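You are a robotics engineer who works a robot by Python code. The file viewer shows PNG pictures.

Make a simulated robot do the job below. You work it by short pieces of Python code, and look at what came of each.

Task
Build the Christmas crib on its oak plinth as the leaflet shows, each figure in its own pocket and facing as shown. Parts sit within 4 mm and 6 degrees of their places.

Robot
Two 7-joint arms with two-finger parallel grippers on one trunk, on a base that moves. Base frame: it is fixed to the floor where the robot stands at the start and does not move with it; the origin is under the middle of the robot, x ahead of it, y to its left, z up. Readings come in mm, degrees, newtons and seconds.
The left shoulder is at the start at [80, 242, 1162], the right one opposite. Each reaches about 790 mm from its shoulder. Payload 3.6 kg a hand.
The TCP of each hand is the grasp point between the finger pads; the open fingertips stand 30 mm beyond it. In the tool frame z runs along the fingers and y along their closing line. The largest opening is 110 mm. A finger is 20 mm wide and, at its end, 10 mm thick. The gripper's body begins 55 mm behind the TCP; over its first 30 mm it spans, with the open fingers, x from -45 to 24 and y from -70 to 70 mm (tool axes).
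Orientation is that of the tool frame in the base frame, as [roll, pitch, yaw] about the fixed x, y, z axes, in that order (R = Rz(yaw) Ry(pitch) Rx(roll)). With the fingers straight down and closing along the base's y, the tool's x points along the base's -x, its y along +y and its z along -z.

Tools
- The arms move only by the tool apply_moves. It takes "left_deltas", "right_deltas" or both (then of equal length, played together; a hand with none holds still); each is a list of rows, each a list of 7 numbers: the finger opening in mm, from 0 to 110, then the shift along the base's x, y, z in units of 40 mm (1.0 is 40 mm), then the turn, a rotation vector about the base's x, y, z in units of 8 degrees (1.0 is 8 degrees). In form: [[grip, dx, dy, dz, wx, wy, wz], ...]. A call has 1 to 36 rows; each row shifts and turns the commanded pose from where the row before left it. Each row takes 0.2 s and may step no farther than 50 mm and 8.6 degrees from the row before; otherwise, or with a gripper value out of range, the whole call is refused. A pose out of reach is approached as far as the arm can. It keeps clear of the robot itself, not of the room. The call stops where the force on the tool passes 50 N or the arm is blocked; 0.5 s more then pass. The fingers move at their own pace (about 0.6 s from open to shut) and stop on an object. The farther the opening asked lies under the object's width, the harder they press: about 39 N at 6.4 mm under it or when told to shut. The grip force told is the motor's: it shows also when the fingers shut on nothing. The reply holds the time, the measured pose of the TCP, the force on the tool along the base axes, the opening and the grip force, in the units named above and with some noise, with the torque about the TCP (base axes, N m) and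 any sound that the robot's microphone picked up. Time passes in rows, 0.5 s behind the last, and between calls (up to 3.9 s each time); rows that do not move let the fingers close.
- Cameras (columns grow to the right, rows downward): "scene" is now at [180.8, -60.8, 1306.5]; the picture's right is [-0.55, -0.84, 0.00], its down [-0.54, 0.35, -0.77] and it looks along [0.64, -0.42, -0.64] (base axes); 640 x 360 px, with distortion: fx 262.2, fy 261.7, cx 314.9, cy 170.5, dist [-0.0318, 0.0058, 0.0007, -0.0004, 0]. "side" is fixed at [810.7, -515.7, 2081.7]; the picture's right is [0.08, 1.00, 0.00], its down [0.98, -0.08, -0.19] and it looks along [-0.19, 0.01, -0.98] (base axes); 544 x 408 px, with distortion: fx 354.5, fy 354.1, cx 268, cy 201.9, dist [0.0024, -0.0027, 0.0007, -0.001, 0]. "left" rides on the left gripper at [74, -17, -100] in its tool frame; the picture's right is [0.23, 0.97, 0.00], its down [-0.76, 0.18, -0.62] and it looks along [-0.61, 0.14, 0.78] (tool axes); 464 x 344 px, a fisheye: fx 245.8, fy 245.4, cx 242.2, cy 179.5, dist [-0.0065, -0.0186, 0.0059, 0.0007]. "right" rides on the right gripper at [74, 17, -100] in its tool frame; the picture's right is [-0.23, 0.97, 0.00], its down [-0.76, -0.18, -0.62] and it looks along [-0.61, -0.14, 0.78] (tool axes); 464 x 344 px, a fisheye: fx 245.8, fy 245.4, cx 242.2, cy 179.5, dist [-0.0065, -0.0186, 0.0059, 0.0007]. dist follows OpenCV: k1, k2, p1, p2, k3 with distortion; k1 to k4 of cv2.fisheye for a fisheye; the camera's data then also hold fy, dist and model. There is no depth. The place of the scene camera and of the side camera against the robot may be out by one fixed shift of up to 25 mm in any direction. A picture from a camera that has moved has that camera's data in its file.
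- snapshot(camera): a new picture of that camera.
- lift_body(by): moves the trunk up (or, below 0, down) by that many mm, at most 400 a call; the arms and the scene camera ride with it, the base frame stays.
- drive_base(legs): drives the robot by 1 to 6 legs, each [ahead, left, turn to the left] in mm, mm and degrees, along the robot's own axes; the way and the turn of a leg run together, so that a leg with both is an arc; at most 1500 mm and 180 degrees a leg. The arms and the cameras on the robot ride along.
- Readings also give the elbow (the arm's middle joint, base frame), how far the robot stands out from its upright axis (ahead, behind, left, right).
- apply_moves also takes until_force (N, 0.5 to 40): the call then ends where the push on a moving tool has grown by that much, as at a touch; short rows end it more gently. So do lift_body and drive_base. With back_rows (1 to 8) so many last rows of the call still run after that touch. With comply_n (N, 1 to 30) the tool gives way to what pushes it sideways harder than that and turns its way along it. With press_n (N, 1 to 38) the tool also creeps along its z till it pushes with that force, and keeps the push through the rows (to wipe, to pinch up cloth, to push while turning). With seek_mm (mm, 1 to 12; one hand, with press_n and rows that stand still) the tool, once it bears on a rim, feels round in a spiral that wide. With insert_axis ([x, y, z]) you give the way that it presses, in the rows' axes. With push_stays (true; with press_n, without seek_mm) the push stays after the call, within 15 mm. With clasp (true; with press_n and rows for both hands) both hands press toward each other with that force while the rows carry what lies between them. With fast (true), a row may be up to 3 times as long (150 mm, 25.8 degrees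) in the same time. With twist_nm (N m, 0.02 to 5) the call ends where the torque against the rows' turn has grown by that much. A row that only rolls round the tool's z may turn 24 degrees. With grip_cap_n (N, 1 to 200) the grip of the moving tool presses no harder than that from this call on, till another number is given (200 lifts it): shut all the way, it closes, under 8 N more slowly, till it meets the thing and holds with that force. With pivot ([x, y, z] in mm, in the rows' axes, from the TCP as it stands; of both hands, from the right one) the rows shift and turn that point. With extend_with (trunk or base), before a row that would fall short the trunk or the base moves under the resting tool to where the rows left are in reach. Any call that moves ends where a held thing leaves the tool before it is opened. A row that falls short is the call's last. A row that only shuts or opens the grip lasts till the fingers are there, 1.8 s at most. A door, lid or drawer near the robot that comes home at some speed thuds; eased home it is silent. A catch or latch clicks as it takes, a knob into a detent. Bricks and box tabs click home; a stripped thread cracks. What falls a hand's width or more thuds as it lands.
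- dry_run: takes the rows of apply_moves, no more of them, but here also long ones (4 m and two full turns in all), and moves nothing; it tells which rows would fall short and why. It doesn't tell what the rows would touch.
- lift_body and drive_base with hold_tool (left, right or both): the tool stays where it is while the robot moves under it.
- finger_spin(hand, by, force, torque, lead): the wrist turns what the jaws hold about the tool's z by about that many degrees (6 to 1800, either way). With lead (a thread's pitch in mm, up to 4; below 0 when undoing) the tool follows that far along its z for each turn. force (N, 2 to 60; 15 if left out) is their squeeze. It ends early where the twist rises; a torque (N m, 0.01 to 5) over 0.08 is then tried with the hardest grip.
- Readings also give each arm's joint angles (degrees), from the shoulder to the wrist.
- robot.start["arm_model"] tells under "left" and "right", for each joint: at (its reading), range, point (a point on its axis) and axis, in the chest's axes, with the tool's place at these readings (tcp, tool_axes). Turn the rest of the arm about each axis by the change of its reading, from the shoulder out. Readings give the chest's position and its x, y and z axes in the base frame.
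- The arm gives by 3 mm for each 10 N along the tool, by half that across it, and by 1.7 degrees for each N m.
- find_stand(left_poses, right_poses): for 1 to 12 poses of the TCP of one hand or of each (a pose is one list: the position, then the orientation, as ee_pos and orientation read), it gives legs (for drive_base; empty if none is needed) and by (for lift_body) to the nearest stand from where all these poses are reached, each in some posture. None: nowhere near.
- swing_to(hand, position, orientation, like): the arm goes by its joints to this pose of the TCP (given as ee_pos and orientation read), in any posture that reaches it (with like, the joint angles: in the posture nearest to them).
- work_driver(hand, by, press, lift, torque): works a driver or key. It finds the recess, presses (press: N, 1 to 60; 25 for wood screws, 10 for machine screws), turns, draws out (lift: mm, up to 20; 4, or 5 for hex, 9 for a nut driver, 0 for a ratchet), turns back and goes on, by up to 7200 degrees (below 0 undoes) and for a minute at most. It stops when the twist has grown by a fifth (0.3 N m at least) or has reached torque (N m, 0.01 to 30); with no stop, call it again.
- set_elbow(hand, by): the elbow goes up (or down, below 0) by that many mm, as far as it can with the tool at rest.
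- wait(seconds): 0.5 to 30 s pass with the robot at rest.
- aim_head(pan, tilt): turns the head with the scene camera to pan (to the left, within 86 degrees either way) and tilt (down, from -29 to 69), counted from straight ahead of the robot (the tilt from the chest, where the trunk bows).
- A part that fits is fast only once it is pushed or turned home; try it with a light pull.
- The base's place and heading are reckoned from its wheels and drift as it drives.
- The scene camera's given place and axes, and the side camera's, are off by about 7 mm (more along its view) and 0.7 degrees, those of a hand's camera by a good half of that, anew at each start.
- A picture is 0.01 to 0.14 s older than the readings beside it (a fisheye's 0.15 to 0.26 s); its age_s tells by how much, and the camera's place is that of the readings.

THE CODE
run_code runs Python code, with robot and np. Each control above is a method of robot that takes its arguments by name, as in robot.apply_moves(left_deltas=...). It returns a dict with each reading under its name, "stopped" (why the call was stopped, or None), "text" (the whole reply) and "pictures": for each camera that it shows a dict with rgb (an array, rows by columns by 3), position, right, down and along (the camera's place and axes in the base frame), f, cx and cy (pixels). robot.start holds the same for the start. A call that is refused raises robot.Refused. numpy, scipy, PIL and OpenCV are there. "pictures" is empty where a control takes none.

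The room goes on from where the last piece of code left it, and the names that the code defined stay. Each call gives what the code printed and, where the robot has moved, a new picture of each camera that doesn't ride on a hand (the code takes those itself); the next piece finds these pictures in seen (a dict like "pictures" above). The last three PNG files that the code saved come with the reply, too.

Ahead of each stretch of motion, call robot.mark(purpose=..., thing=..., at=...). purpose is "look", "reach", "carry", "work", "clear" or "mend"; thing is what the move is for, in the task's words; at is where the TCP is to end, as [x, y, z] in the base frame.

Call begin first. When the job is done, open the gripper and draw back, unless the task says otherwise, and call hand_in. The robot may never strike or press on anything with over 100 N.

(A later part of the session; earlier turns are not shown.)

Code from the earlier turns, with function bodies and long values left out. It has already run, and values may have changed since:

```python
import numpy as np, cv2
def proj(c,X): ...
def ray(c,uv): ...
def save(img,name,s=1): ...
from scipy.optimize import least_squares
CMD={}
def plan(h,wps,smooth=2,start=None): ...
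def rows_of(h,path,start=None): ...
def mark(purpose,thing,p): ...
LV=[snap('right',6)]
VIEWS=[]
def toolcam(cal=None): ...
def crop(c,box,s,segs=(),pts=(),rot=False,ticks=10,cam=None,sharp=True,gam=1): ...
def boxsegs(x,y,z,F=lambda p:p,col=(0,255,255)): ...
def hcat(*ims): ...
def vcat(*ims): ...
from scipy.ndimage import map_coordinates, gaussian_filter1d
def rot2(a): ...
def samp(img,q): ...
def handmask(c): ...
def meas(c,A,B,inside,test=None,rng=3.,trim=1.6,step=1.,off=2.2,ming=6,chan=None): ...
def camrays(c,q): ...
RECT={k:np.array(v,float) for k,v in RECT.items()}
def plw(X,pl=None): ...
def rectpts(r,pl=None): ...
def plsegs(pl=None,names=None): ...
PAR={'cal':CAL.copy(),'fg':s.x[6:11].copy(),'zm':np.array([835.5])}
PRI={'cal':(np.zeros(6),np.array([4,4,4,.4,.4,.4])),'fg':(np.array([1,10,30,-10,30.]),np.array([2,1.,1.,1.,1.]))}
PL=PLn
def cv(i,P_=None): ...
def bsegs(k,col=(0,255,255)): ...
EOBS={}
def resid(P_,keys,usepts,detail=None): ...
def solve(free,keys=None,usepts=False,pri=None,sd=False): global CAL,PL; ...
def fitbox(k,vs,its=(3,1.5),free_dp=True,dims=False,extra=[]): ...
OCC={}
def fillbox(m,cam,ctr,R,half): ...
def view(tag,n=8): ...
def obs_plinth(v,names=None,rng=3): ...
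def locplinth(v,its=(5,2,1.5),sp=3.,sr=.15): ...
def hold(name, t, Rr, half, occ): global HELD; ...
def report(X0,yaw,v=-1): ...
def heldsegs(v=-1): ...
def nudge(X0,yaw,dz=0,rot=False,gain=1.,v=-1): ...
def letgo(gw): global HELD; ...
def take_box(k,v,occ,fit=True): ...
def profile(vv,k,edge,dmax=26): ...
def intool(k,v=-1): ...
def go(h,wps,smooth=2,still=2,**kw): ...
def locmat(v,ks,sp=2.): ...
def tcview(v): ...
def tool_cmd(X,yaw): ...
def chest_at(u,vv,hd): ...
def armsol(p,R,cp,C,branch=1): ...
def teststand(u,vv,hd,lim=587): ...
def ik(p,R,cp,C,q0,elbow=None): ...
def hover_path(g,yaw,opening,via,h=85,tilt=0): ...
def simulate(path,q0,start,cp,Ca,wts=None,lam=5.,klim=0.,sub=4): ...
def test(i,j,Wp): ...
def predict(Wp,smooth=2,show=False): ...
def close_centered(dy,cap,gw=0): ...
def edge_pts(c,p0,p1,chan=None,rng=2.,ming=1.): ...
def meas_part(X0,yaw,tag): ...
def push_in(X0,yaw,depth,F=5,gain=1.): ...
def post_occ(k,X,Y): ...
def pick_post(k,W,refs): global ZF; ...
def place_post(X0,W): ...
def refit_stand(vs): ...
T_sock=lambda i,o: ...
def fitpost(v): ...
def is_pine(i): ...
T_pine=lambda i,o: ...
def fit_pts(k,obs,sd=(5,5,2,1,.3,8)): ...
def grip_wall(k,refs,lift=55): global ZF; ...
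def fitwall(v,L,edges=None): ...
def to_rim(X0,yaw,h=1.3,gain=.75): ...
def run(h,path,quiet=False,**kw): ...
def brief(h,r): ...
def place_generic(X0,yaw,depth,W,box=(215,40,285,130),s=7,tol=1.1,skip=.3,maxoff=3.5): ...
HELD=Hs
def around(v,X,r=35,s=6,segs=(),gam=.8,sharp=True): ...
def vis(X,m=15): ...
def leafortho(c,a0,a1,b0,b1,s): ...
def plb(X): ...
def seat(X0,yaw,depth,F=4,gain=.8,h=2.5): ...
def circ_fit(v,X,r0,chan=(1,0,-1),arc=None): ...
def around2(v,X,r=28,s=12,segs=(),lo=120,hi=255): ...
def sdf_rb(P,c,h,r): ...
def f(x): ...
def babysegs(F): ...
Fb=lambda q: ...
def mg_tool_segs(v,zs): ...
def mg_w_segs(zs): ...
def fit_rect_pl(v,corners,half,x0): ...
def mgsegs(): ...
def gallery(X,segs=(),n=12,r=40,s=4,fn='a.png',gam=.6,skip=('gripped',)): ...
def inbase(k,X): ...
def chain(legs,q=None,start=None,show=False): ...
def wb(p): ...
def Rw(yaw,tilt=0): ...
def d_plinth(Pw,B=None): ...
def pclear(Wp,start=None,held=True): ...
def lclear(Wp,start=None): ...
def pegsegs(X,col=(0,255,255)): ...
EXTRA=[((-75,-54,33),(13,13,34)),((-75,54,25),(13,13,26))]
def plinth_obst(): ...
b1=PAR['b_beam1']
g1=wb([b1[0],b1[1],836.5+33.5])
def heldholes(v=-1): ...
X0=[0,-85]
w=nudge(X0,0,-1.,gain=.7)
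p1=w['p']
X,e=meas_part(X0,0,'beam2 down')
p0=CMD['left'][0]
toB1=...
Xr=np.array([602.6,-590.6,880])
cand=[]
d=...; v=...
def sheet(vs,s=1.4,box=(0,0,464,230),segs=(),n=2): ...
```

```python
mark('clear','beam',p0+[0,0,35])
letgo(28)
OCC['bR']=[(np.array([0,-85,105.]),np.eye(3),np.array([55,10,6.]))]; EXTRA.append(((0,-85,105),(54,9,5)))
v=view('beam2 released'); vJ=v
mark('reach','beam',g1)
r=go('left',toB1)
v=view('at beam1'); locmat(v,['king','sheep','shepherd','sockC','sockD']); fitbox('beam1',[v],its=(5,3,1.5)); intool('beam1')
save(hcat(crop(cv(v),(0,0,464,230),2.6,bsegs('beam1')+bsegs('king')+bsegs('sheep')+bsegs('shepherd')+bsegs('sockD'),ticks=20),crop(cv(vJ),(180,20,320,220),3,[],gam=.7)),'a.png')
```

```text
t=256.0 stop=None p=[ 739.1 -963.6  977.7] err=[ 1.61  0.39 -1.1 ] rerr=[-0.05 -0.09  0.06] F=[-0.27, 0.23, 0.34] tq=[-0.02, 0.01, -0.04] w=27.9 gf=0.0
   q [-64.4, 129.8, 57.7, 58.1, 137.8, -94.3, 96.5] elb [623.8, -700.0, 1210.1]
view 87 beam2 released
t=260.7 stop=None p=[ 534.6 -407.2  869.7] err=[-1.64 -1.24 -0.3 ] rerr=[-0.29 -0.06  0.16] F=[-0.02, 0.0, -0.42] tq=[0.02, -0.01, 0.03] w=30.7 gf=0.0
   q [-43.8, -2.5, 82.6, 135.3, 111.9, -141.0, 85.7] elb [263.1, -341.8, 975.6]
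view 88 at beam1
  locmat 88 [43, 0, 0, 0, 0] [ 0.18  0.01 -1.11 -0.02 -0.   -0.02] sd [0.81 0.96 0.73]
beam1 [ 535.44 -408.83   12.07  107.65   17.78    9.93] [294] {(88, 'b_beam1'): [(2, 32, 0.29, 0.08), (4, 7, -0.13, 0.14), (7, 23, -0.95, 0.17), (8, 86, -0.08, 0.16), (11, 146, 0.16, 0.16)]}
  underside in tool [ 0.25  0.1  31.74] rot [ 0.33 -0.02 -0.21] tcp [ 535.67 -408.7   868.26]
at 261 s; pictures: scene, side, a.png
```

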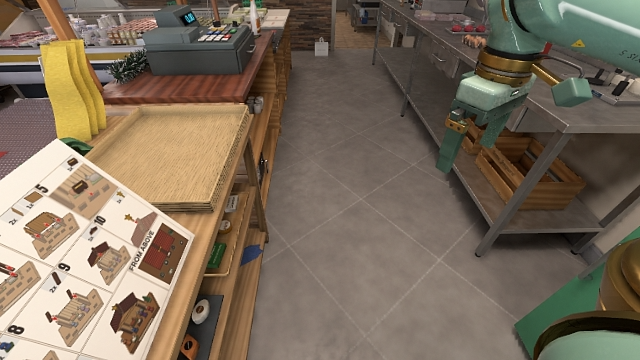

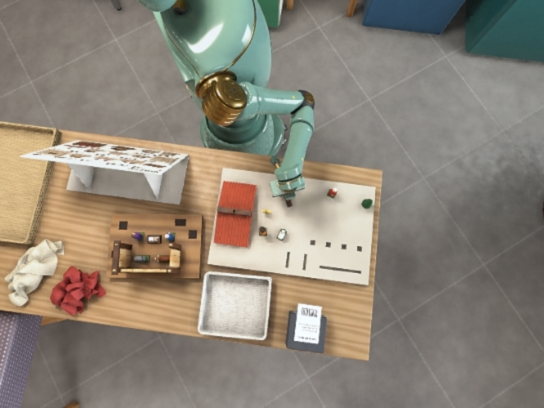

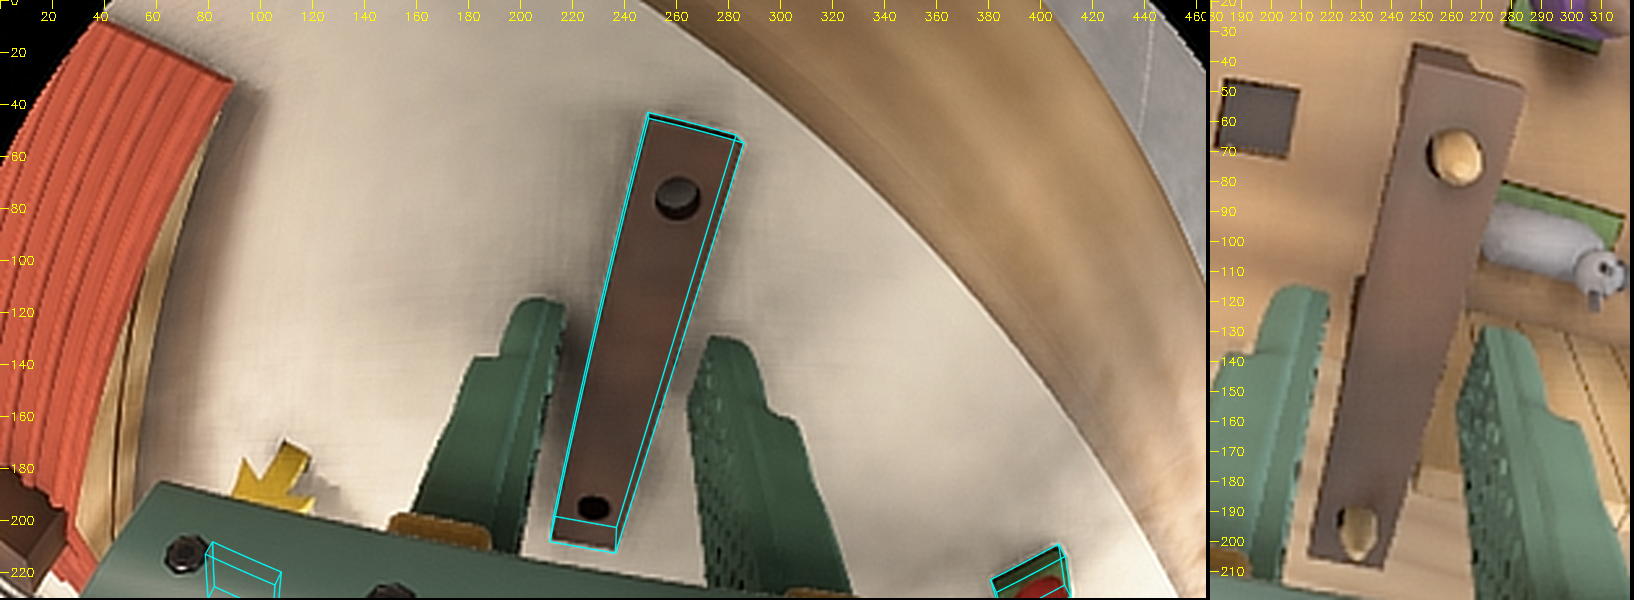

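```python
r=close_centered(0.,35)
v=view('beam1 gripped')
take_box('beam1',v,[([0,0,5],[55,10,6])])
def hole_fit(v):
    c=tcview(v); g=c['rgb'].astype(float).sum(2); O=[]
    for s_ in(-1,1):
        P0=HELD['t']+HELD['R']@np.array([40*s_,0,10.]); q0=proj(c,P0)[0]; pts=[]
        for a in np.linspace(0,2*np.pi,40,endpoint=False):
            q1=proj(c,P0+HELD['R']@np.array([4.3*np.cos(a),4.3*np.sin(a),0]))[0]; d=(q1-q0)/np.linalg.norm(q1-q0)
            ss=np.arange(-2.5,2.51,.1); pr=samp(c['rgb'],(q1+d*ss[:,None])[None])[0].sum(1); gr=gaussian_filter1d(pr,4,order=1); i=gr.argmax()
            if 2<i<len(ss)-3 and gr[i]>1.5: pts.append(q1+d*ss[i])
        O.append(ray(c,np.array(pts)))
    def f(x):
        R=HELD['R']@rot2(x[3]); r=[]
        for s_,D in zip((-1,1),O):
            o=R.T@(c['position']-x[:3]); Dl=D@R; Pp=o+Dl*((10-o[2])/Dl[:,2])[:,None]; r.append(np.hypot(Pp[:,0]-40*s_,Pp[:,1])-x[4])
        return np.concatenate(r)
    s=least_squares(f,np.r_[HELD['t'],0,4.3],loss='soft_l1',f_scale=.2); print('  holes',[len(o) for o in O],s.x,s.fun.std()); return s.x
x=hole_fit(v)
H=HELD; HELD=VIEWS[85]['held']; print('beam2 was',HELD['t']); hole_fit(84); HELD=H
hold('beam1',x[:3],HELD['R']@rot2(x[3]),HELD['half'],[([0,0,5],[55,10,6])])
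save(hcat(crop(cv(v),(225,30,305,110),9,heldsegs()+heldholes(),gam=.7),crop(cv(v),(190,135,270,215),9,heldsegs()+heldholes(),gam=.7)),'a.png')
```

```text
t=261.5 stop=None p=[ 534.7 -407.4  869.3] err=[-1.54 -1.44 -0.7 ] rerr=[-0.17 -0.14  0.16] F=[0.16, 0.01, 0.03] tq=[-0.02, 0.02, 0.0] w=16.8 gf=34.0
   q [-43.7, -2.6, 82.5, 135.3, 111.7, -141.0, 85.7] elb [261.5, -340.8, 976.0]
view 89 beam1 gripped
beam1 [ 535.48 -409.19   12.1   107.64   17.78    9.93] [214] {(89, 'b_beam1'): [(2, 32, 0.09, 0.07), (7, 7, -0.22, 0.13), (8, 61, 0.01, 0.14), (11, 114, -0.03, 0.14)]}
held beam1 [ 0.17 -0.17 32.43] [ 0.24  0.05 -0.19]
  holes [40, 40] [ 0.21  0.01 32.39  0.03  4.28] 0.20269429809563025
beam2 was [ 1.72 -0.17 32.05]
  holes [38, 40] [ 1.76 -0.22 32.01  0.05  4.29] 0.15960038337717025
at 262 s; pictures: scene, side, a.png
```

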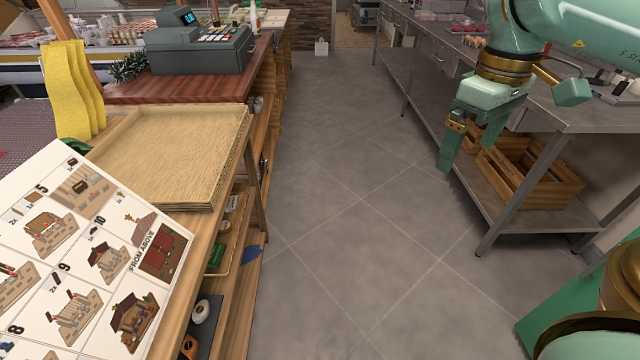

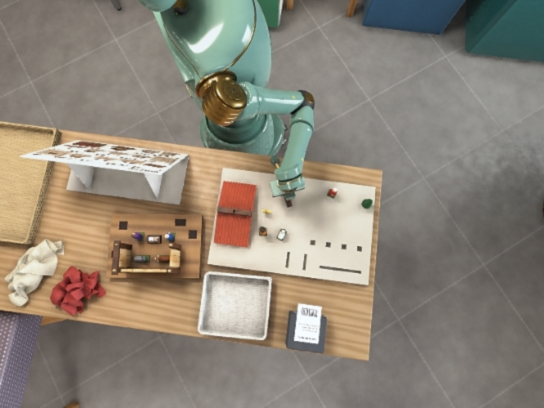

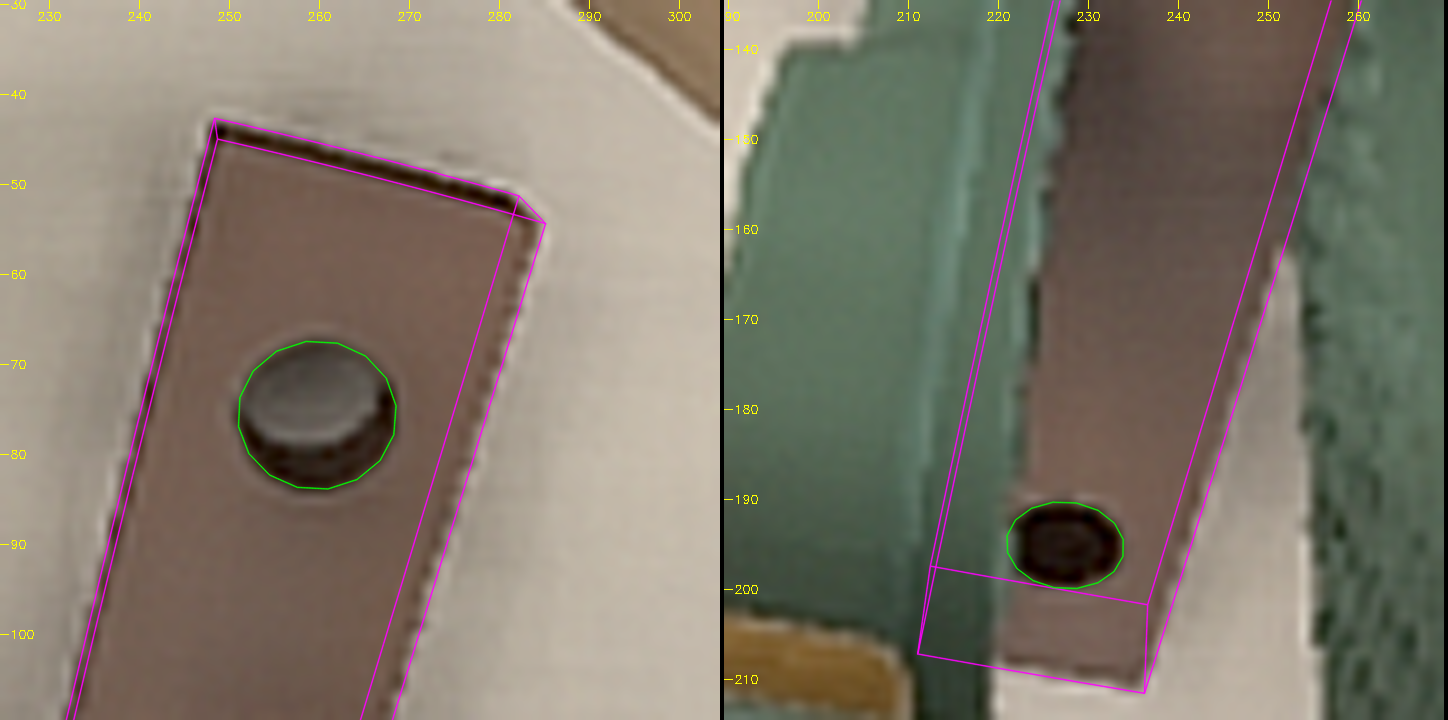

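```python
X0=[0,85.4]; pt,Rt=tool_cmd([*X0,127.5],0); p0=CMD['left'][0]
W=[dict(p=p0+[0,0,25],v=20),dict(p=p0+[12,-12,95],v=35),dict(p=[660,-600,1005],R=Rt,v=45),dict(p=pt+[-5,25,20],v=42),dict(p=pt+[0,0,12],v=20),dict(p=pt,v=10)]
o=predict(W); pclear(W); lclear(W)
mark('carry','beam',pt-[0,0,27])
r=go('left',W)
v=view('beam1 over pegs'); locplinth(v); X,e=report(X0,0)
save(hcat(crop(cv(v),(0,0,464,230),2.4,plsegs()+heldsegs(),gam=.7,ticks=20),crop(cv(v),(225,20,305,100),7,heldholes()+pegsegs((-40,85)),gam=.7)),'a.png')
```

```text
predict: arm-leaflet 244 hand-leaflet 113 lowest elbow 981 miss 0.0 end q [ -64.   95.   76.   92.  129. -113.  109.] [ 647. -520. 1178.]
  clearance hand [335, 334, 331, 326, 306, 269, 231, 195, 163, 137, 119, 84, 53, 32, 32, 30, 28, 27]
  clearance part [394, 393, 389, 380, 355, 314, 272, 231, 193, 158, 125, 92, 59, 33, 20, 13, 7, 4]
  leaflet [295, 294, 292, 286, 268, 240, 212, 188, 169, 145, 124, 113, 115, 128, 139, 142, 143, 143] worst (113, [100, -40, -82]) end (143, [100, -8, -82])
t=265.7 stop=None p=[ 746.  -792.5 1004.3] err=[-1.6   1.24 -0.91] rerr=[ 0.04 -0.06  0.07] F=[0.07, -0.05, -0.34] tq=[0.01, 0.01, -0.01] w=16.8 gf=34.0
   q [-48.9, 95.6, 60.3, 91.4, 129.3, -111.5, 107.8] elb [648.4, -519.7, 1184.7]
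view 90 beam1 over pegs
  loc n=83 rms=0.11px dp-prior [ 0.38 -0.21 -0.89 -0.01 -0.   -0.07] sd [0.53 0.69 1.16 0.15 0.15 0.35]
  part off by [ -0.46   0.72 125.9 ] rot [-0.1  -0.1  -0.01]
at 266 s; pictures: scene, side, a.png
```

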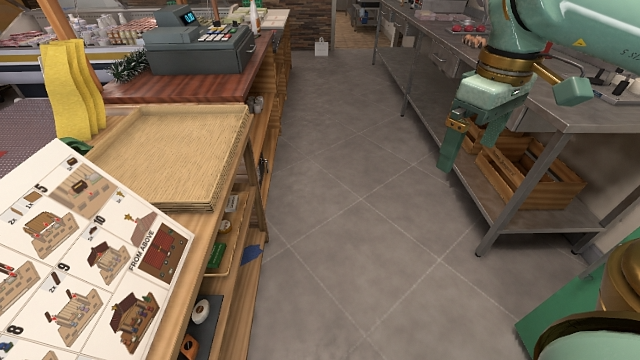

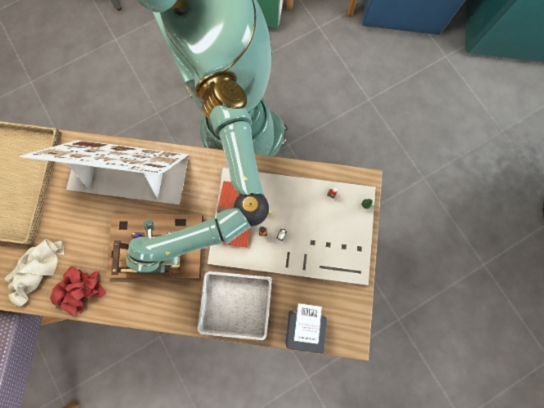

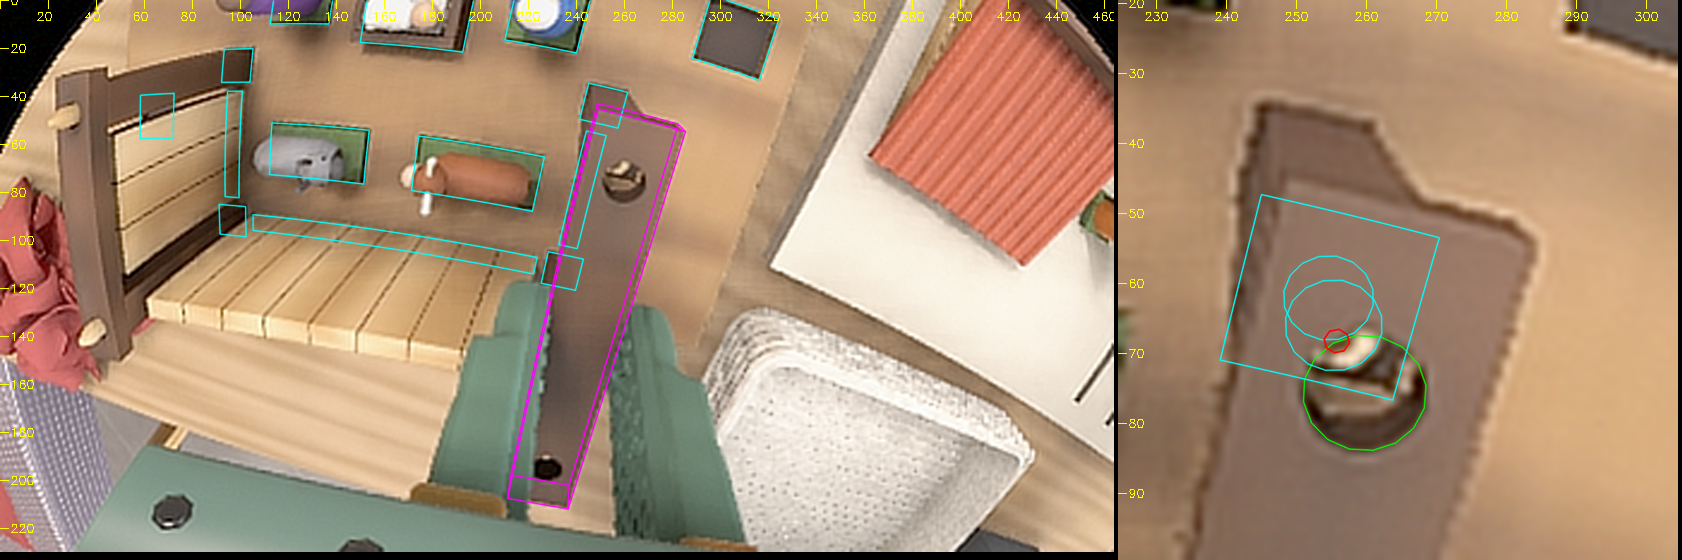

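```python
w=nudge(X0,0,-1.5,gain=.4); p1=w['p']
r=go('left',[dict(p=p1,v=2),dict(p=p1+[0,0,-10],v=2.5),dict(p=p1+[0,0,-(X[2]-100)-4],v=4)],smooth=0,until_force=6)
X,e=meas_part(X0,0,'beam1 down'); v=len(VIEWS)-1
save(hcat(crop(cv(v),(0,0,464,230),2.4,plsegs(),gam=.7,ticks=20),crop(cv(v),(225,20,305,100),7,heldholes()+pegsegs((-40,85)),gam=.7)),'a.png')
```

```text
t=268.4 stop=stopped in row 10 (left hand): the force on the tool changed by as much as was asked; the commanded pose now lies on the row's line, as far along as t p=[ 746.2 -793.9  978.7] err=[-1.56  0.14  4.9 ] rerr=[ 0.04 -0.06  0.07] F=[0.1, 0.0, 1.7] tq=[0.02, -0.02, 0.02] w=16.8 gf=34.1
   q [-51.0, 95.6, 57.8, 91.6, 125.9, -105.2, 104.8] elb [647.5, -520.7, 1179.4]
view 91 beam1 down
  loc n=91 rms=0.08px dp-prior [-0.13 -0.29 -1.31 -0.01 -0.    0.1 ] sd [0.47 0.64 0.97 0.15 0.15 0.33]
  part off by [-0.38 -0.56 99.18] rot [-0.07 -0.05  0.18]
at 268 s; pictures: scene, side, a.png
```

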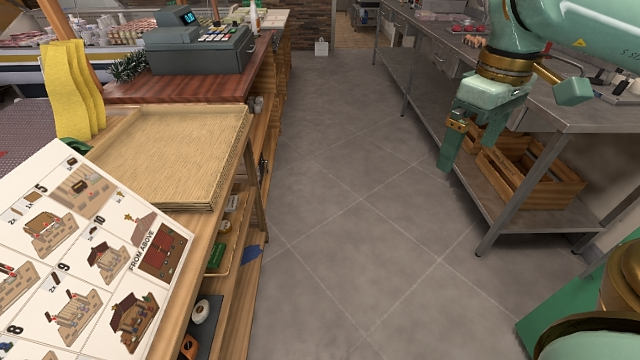

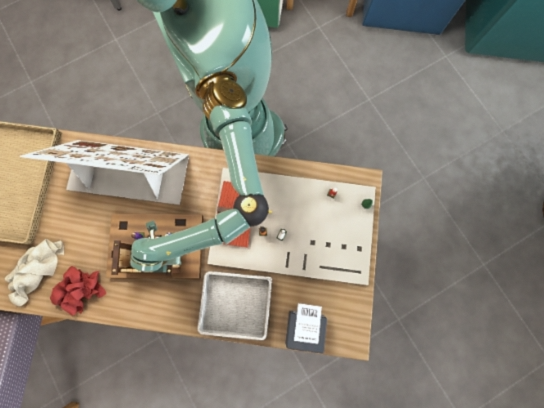

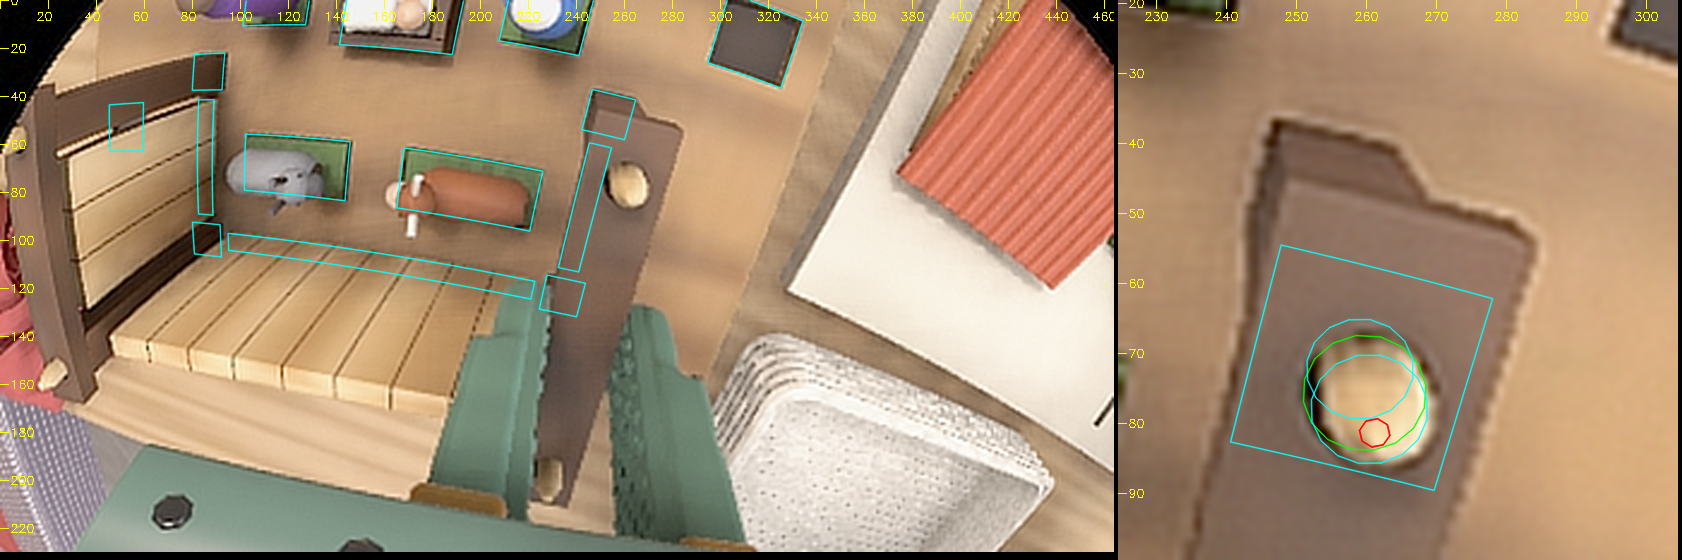

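```python
def lab(im,t): cv2.putText(im,str(t),(im.shape[1]//2,im.shape[0]-8),0,.7,(255,0,0),2); return im
save(vcat(hcat(lab(crop(cv(0),(335,0,464,150),5,gam=.8),0),lab(crop(cv(24),(335,0,464,150),5,gam=.8),24)),hcat(lab(crop(cv(85),(335,0,464,150),5,gam=.8),85),lab(crop(cv(40),(335,0,464,150),5,gam=.8),40))),'a.png')
save(vcat(hcat(lab(crop(cv(79),(0,80,200,220),4,gam=.8),79),lab(crop(cv(88),(0,0,110,240),2.4,gam=.8),88)),hcat(lab(crop(cv(1),(80,0,310,100),4,gam=.8),1),lab(crop(cv(10),(0,50,80,230),3,gam=.8),10))),'b.png')
```

```text
at 268 s; pictures: a.png, b.png
```

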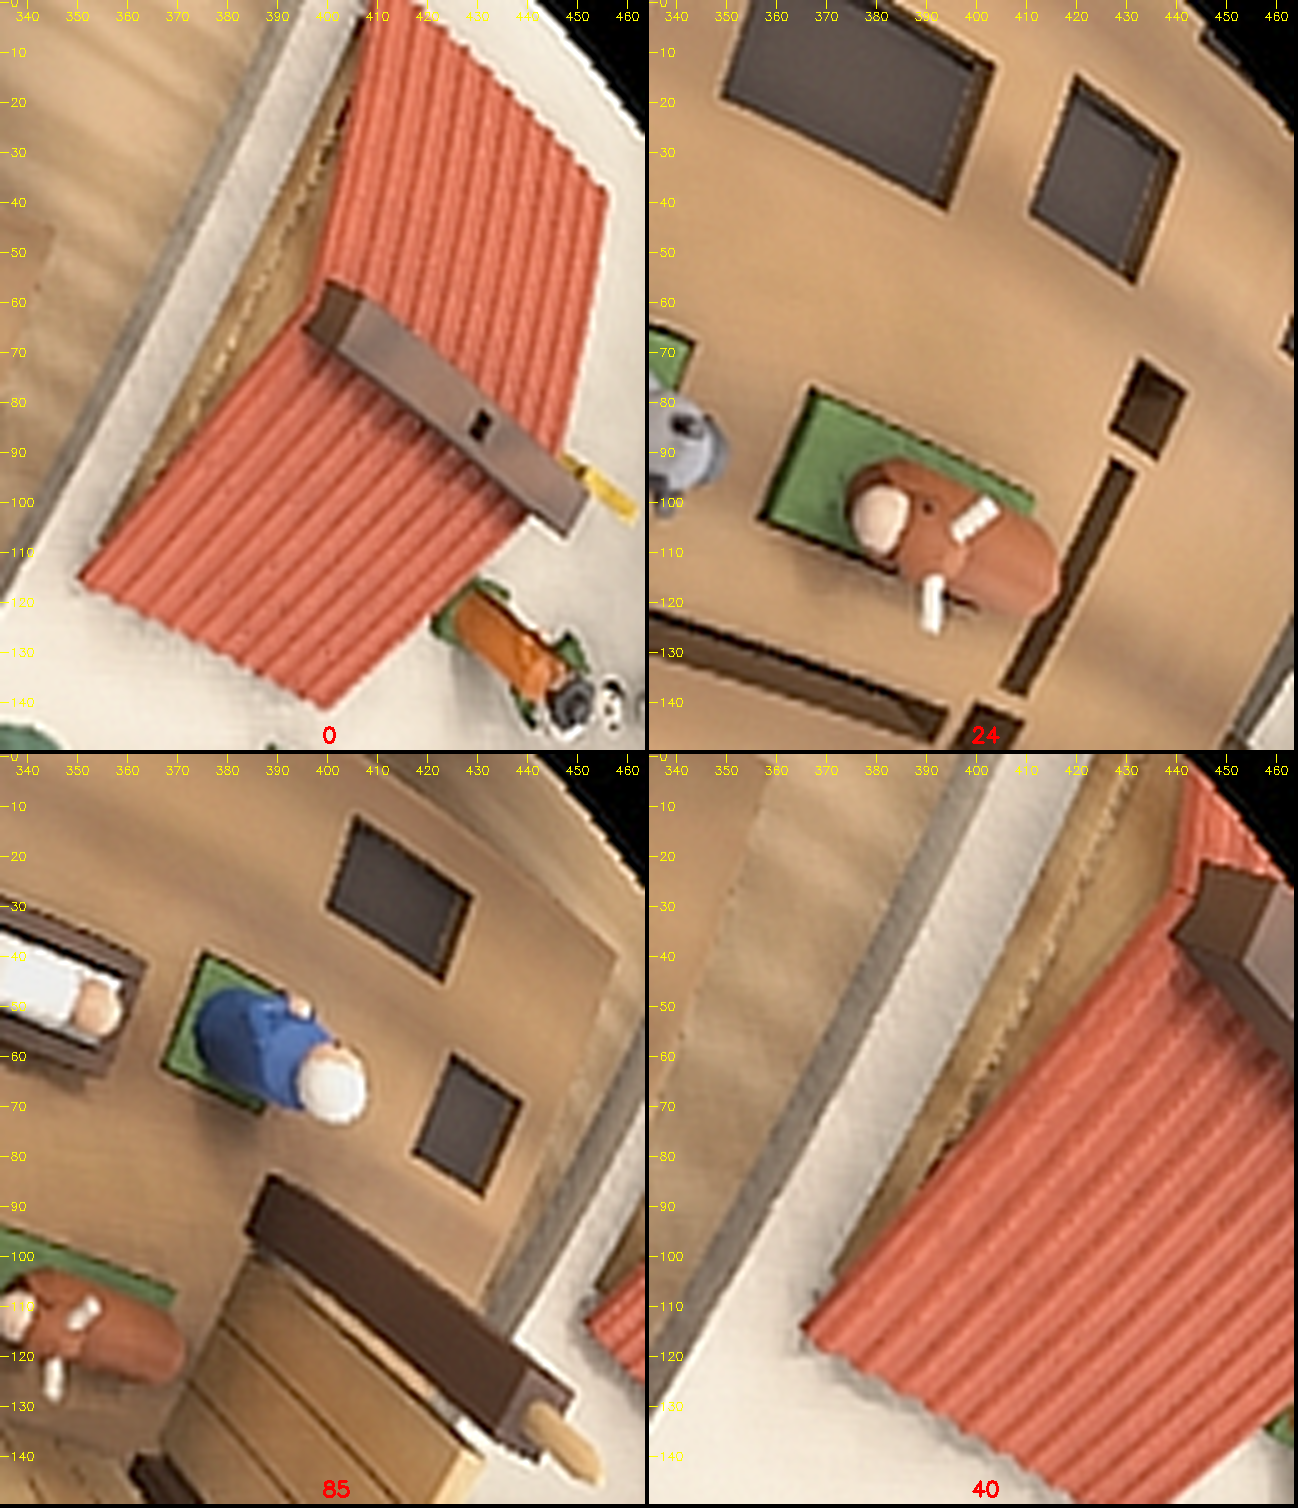

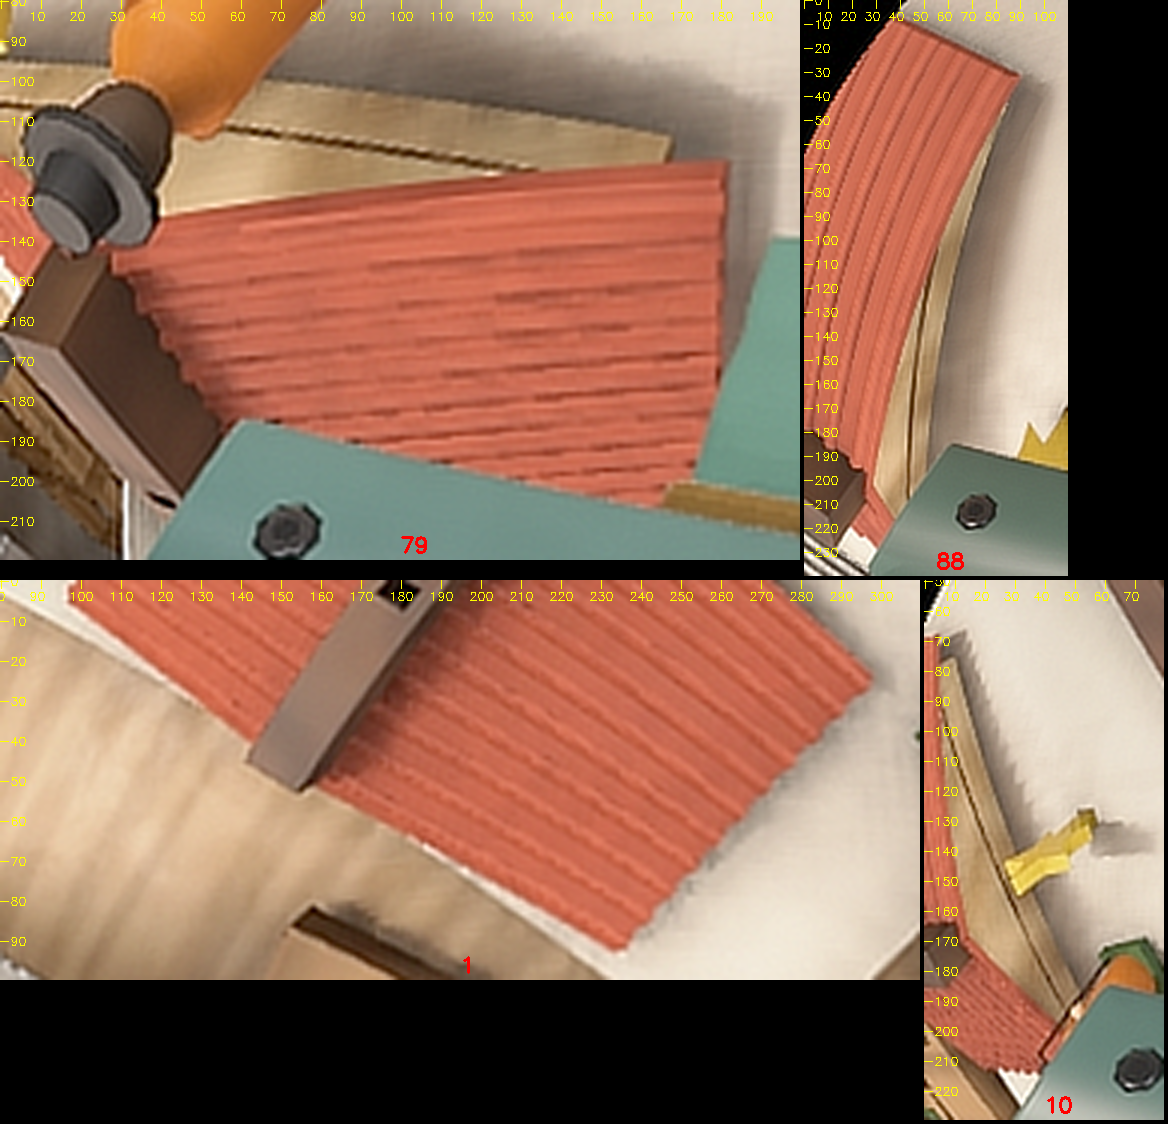

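```python
a=leafortho(LV[3],240,420,90,190,5); b_=leafortho(LV[0],290,420,0,170,4.5); c_=leafortho(LV[1],190,320,0,100,6)
save(vcat(a,hcat(b_,c_)),'c.png')
```

```text
at 268 s; pictures: c.png
```

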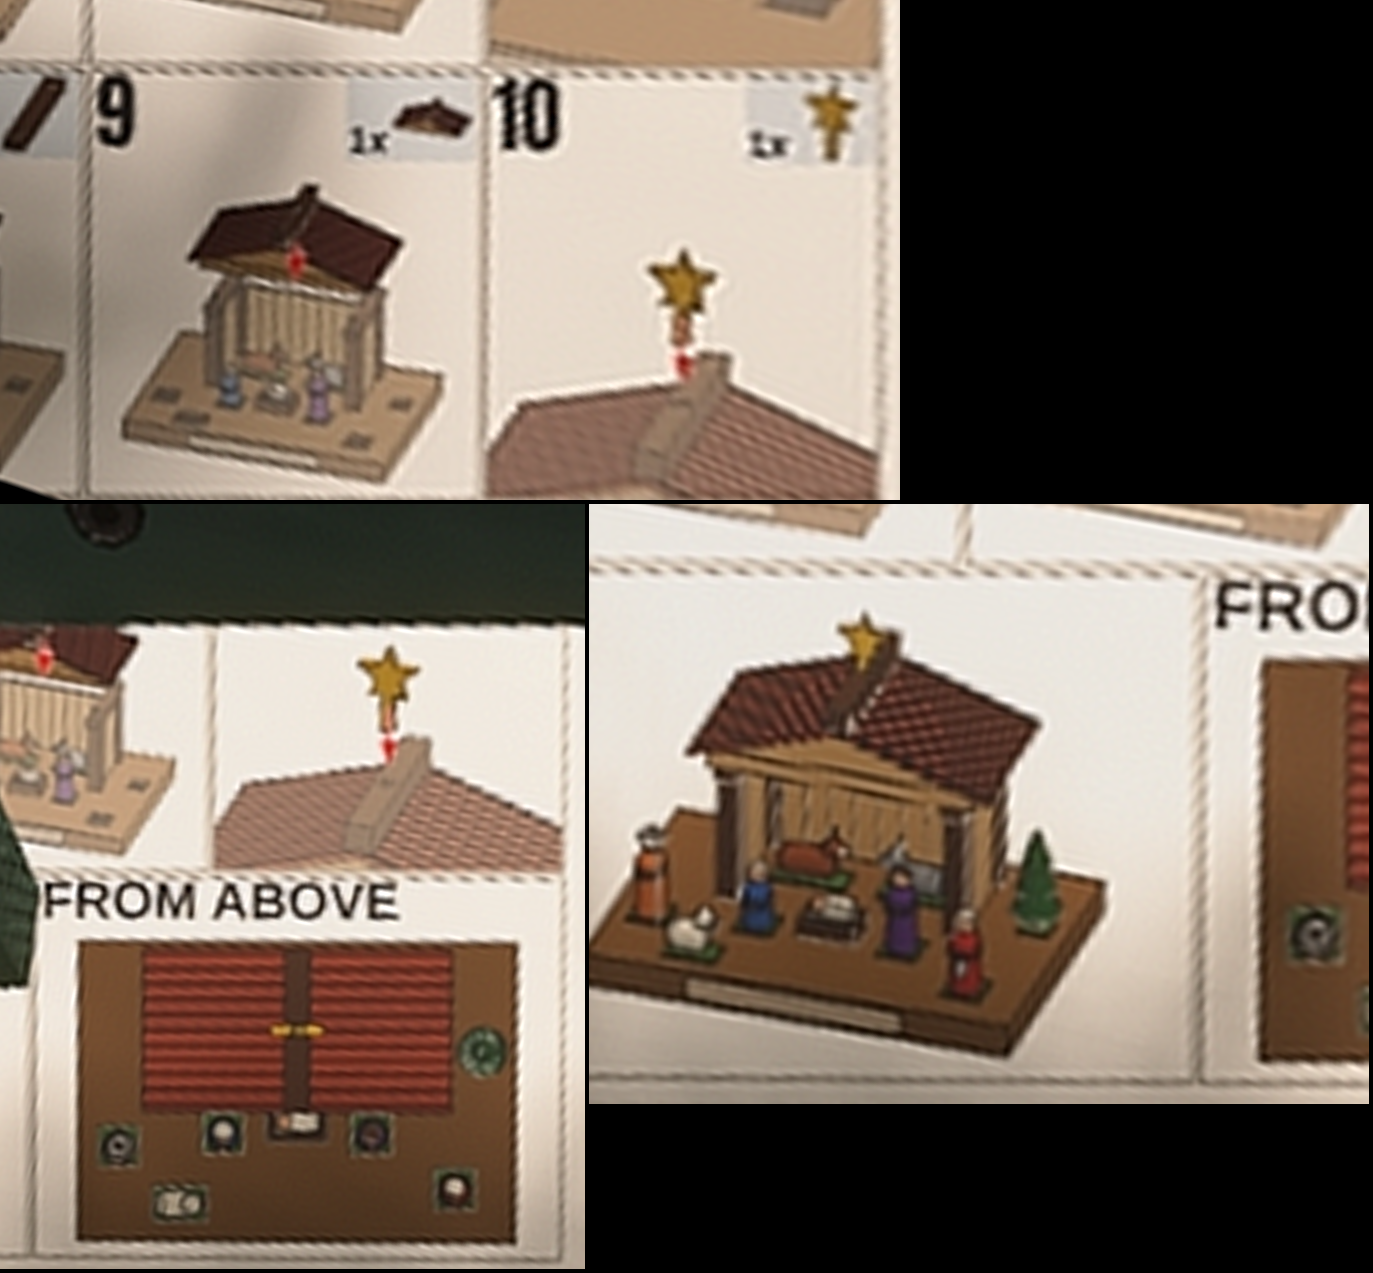

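```python
RO=[(0,'R',-1,1,(407.3,58.7)),(0,'R',-1,-1,(402.3,69.8)),(0,'R',1,1,(452.7,98)),(0,'R',1,-1,(447.5,107.2)),(0,'H',0,0,(430.8,84.7)),(0,'E',-1,-1,(350.3,115.3)),(0,'E',1,-1,(399.3,141.5)),(0,'E',1,1,(456.5,38.5)),
(1,'R',-1,1,(141.5,45)),(1,'R',-1,-1,(154.7,53.2)),(1,'E',-1,-1,(235,92.5)),(1,'E',1,-1,(297.5,25.5)),(40,'E',-1,-1,(365.3,114.5)),(40,'R',-1,1,(461.5,24.7)),(40,'R',-1,-1,(453.8,42)),
(79,'E',1,-1,(181.3,119.8)),(79,'D',1,-1,(167.3,113.5)),(79,'R',1,-1,(14.7,166.3)),(88,'E',1,1,(89.7,31.3)),(88,'E',-1,1,(41,7.5)),(90,'E',-1,-1,(361.5,65)),(90,'E',1,-1,(426,110.5)),(10,'D',1,1,(11,75.5)),(40,'B',-1,-1,(439.3,36))]
def rpt(x,k,a,b_):
    return {'R':(a*x[3],b_*x[4],x[5]),'H':(0,0,x[5]),'E':(a*x[6],b_*x[7],x[8]),'D':(a*x[9],b_*x[10],0),'B':(a*x[3],b_*x[4],x[11])}[k]
def rw(x,q): return np.array([x[0],x[1],836.5])+rot2(x[2])@np.array(q,float)
f=lambda x:np.concatenate([proj(cv(v),rw(x,rpt(x,k,a,b_)))[0]-q for v,k,a,b_,q in RO])
s=least_squares(f,[602.6,-590.6,78.8,58,9,67,58,112,12,55,104,48],loss='soft_l1'); RF=s.x; print(np.round(RF,2)); print(np.round(s.fun.reshape(-1,2),1).tolist())
def roofsegs(F,x=None):
    x=RF if x is None else x
    S=boxsegs((-x[3],x[3]),(-x[4],x[4]),(x[11],x[5]),F,(0,255,255))
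    for b_ in(-1,1):
        S+=[(F(np.array([-x[6],b_*x[7],x[8]])),F(np.array([x[6],b_*x[7],x[8]])),(0,255,0))]
        for a in(-1,1): S+=[(F(np.array([a*x[6],b_*x[7],x[8]])),F(np.array([a*x[6],0,x[11]+6])),(0,255,0))]
    return S+boxsegs((-x[9],x[9]),(-x[10],x[10]),(0,0.01),F,(0,0,255))
S=roofsegs(lambda q:rw(RF,q))
save(vcat(hcat(lab(crop(cv(0),(335,0,464,150),5,S,gam=.8),0),lab(crop(cv(40),(335,0,464,150),5,S,gam=.8),40)),hcat(lab(crop(cv(79),(0,80,200,220),4,S,gam=.8),79),lab(crop(cv(88),(0,0,110,240),2.4,S,gam=.8),88))),'a.png')
```

```text
[ 602.34 -590.53   78.72   57.89    8.75   66.2    59.09  111.76    8.25   55.55   99.57   48.24]
[[0.3, 0.1], [-0.3, -0.0], [-0.1, 0.7], [0.1, 0.5], [-0.4, 0.4], [-0.2, -0.0], [-0.4, -0.8], [-1.9, 0.1], [-0.4, -0.5], [-0.4, -0.4], [-0.6, -1.1], [-0.3, -1.6], [-0.3, 0.4], [-1.0, 0.8], [-0.6, 0.1], [0.2, 1.1], [-0.3, -0.3], [-0.5, 0.2], [0.7, 0.5], [-54.4, -22.5], [0.3, 0.4], [-1.2, -0.8], [-1.9, -0.4], [-0.3, 1.3]]
at 268 s; pictures: a.png
```

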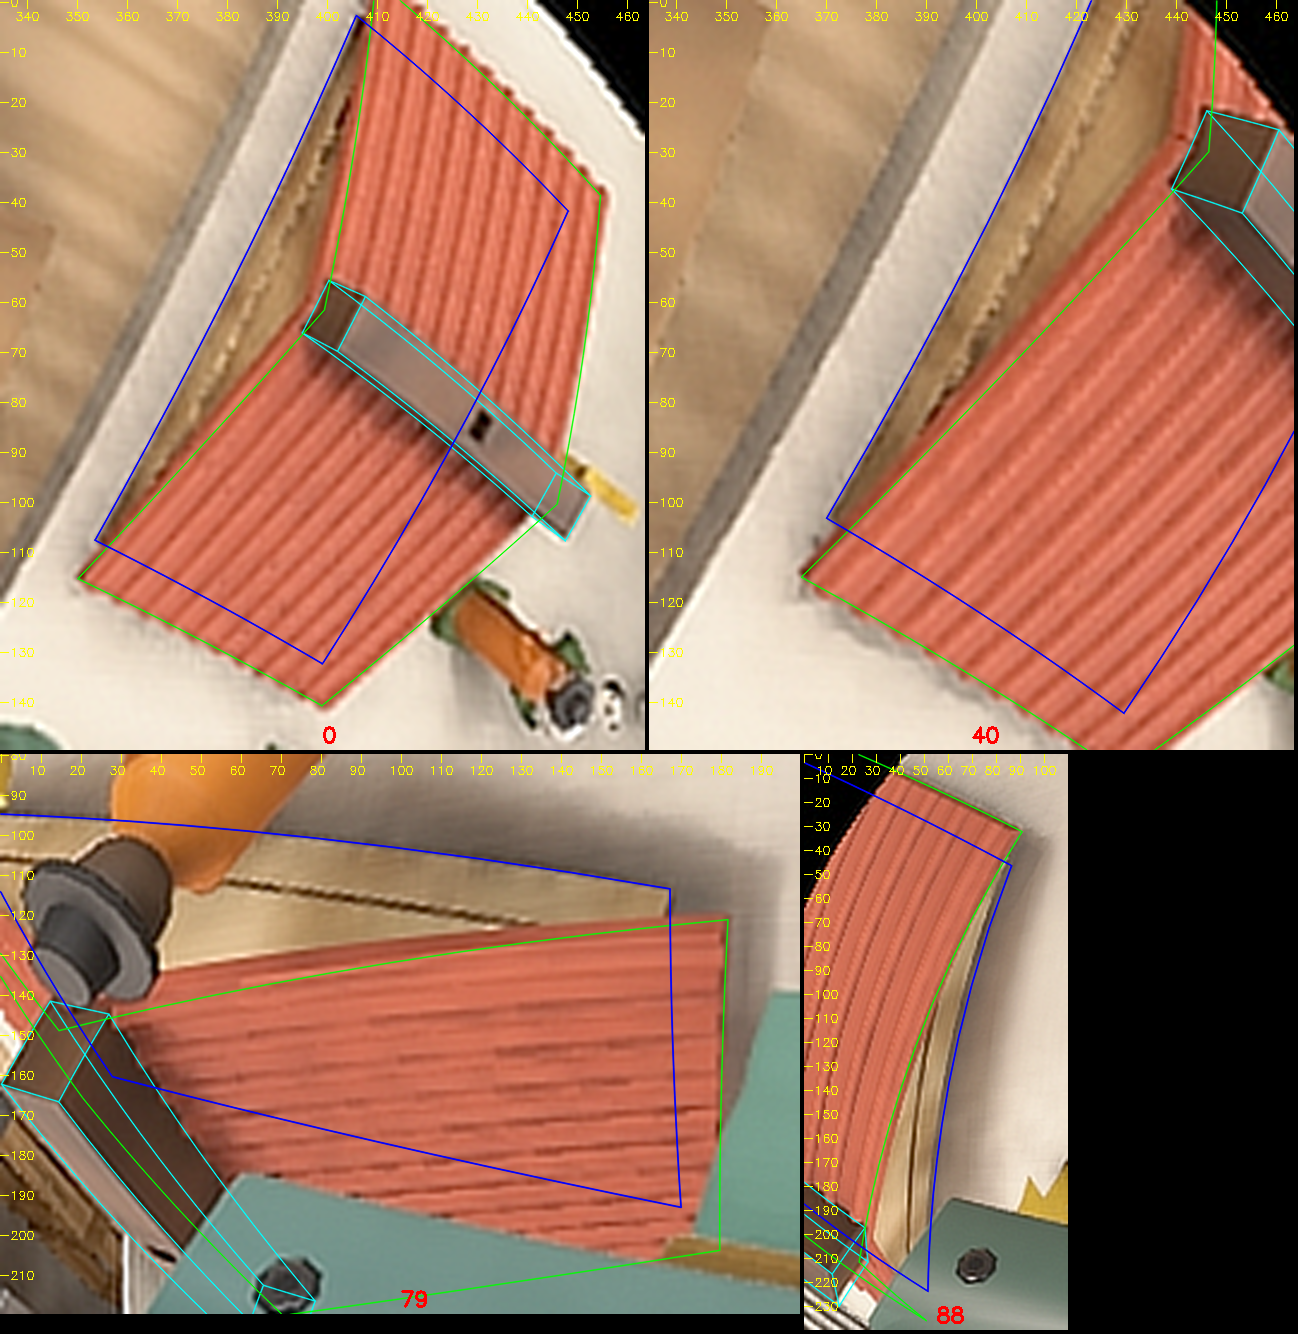

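```python
XL={}
def hm_of(v,skip=()):
    c=cv(v); m=np.zeros((344,464),np.uint8)
    if VIEWS[v].get('held'):
        for bx in VIEWS[v]['held']['occ']: fillbox(m,toolcam(),*bx)
    for k,L in VIEWS[v].get('occ',{}).items():
        if k in skip: continue
        for ctr,R,half in L: fillbox(m,c,plw(ctr),rot2(PL[3])@R,half)
    c['hm']=handmask(VIEWS[v])|cv2.dilate(m,np.ones((5,5),np.uint8)).astype(bool); return c
T_gb=lambda i,o:(i[1]>i[0]*1.03 and i[1]>i[2]*1.25 and o[0]>o[1]*1.1 and o[1]>o[2]*1.1 and o[0]>o[2]*1.3)
def obs_extra(v,rng=2.5):
    n=0
    for k in XL:
        c=hm_of(v,skip=(k,)); Q=rectpts(PAR['r_x'+k],PAR['pl']); L=[]
        for i in range(4):
            q=meas(c,Q[i],Q[(i+1)%4],Q.mean(0),T_gb,rng=rng,off=2.5,ming=5,chan=[1,-1,0])
            if len(q)>=4: L.append((i,camrays(c,q))); n+=len(q)
        EOBS[(v,'r_x'+k)]=L
    return n
for k in('mary','joseph'): XL[k]=1; PAR['r_x'+k]=RECT[k].copy()
vs=[85,86,87,90,91]
locplinth(87)
for v in vs: print(v,obs_extra(v))
for k in XL: solve(['r_x'+k],[(v,'r_x'+k) for v in vs[:3]],pri={'r_x'+k:(RECT[k],np.array([1,1,1,1.]))}); print(k,PAR['r_x'+k])
d={}; resid(PAR,[(v,'r_x'+k) for v in vs for k in XL if EOBS[(v,'r_x'+k)]],False,d); print(d)
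def locplinth2(v,its=(4,2,1.5),sp=3.,sr=.15):
    keys=[(v,'r_'+k) for k in RECT]+[(v,'r_x'+k) for k in XL]; m=PRI[f'dp{v}'][0]
    for rg in its:
        n=obs_plinth(v,rng=rg),obs_extra(v,rg)
        S=solve([f'dp{v}'],keys,pri={f'dp{v}':(m,np.array([sp,sp,sp,sr,sr,sr*2]))},sd=True)
    print(f'  loc n={n} dp-prior',PAR[f'dp{v}']-m,'sd',S[f'dp{v}'])
locplinth2(90); locplinth2(91)
p0=CMD['left'][0]
gr=wb([RF[0],RF[1],836.5+83]); Rr_=Rw(RF[2]-180)
toR=[dict(p=p0+[0,0,20],v=18,g=30),dict(p=p0+[-8,12,42],v=25),dict(p=[650,-660,1010],R=Rw(-75),g=36,v=40),dict(p=gr+[0,0,50],R=Rr_,v=30),dict(p=gr+[0,0,30],v=25),dict(p=gr,v=14)]
Rpl=[dict(p=gr+[0,0,20],v=15),dict(p=gr+[3,-3,100],v=28),dict(p=[680,-700,1068],R=Rw(-55),v=32,w=6),dict(p=plb([0,30,222]),R=Rw(-4.3),v=32,w=6),dict(p=plb([0,0,220]),v=20),dict(p=plb([0,0,210]),v=8)]
chain([('toR',toR),('Rpl',Rpl)],show=True)
```

```text
loc n=220 rms=0.10px dp-prior [-0.2  -0.4  -0.84  0.    0.07 -0.05] sd [0.4  0.33 0.41 0.11 0.15 0.03]
85 86
Traceback (most recent call last):
  File "code147", line 23, in <module>
    for v in vs: print(v,obs_extra(v))
                         ~~~~~~~~~^^^
  File "code147", line 16, in obs_extra
    q=meas(c,Q[i],Q[(i+1)%4],Q.mean(0),T_gb,rng=rng,off=2.5,ming=5,chan=[1,-1,0])
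  File "code23", line 36, in meas
    a,b,cc=gm[j,ii-1:ii+2]
    ^^^^^^
ValueError: not enough values to unpack (expected 3, got 0)
at 268 s; pictures: none, as the robot has not moved
```

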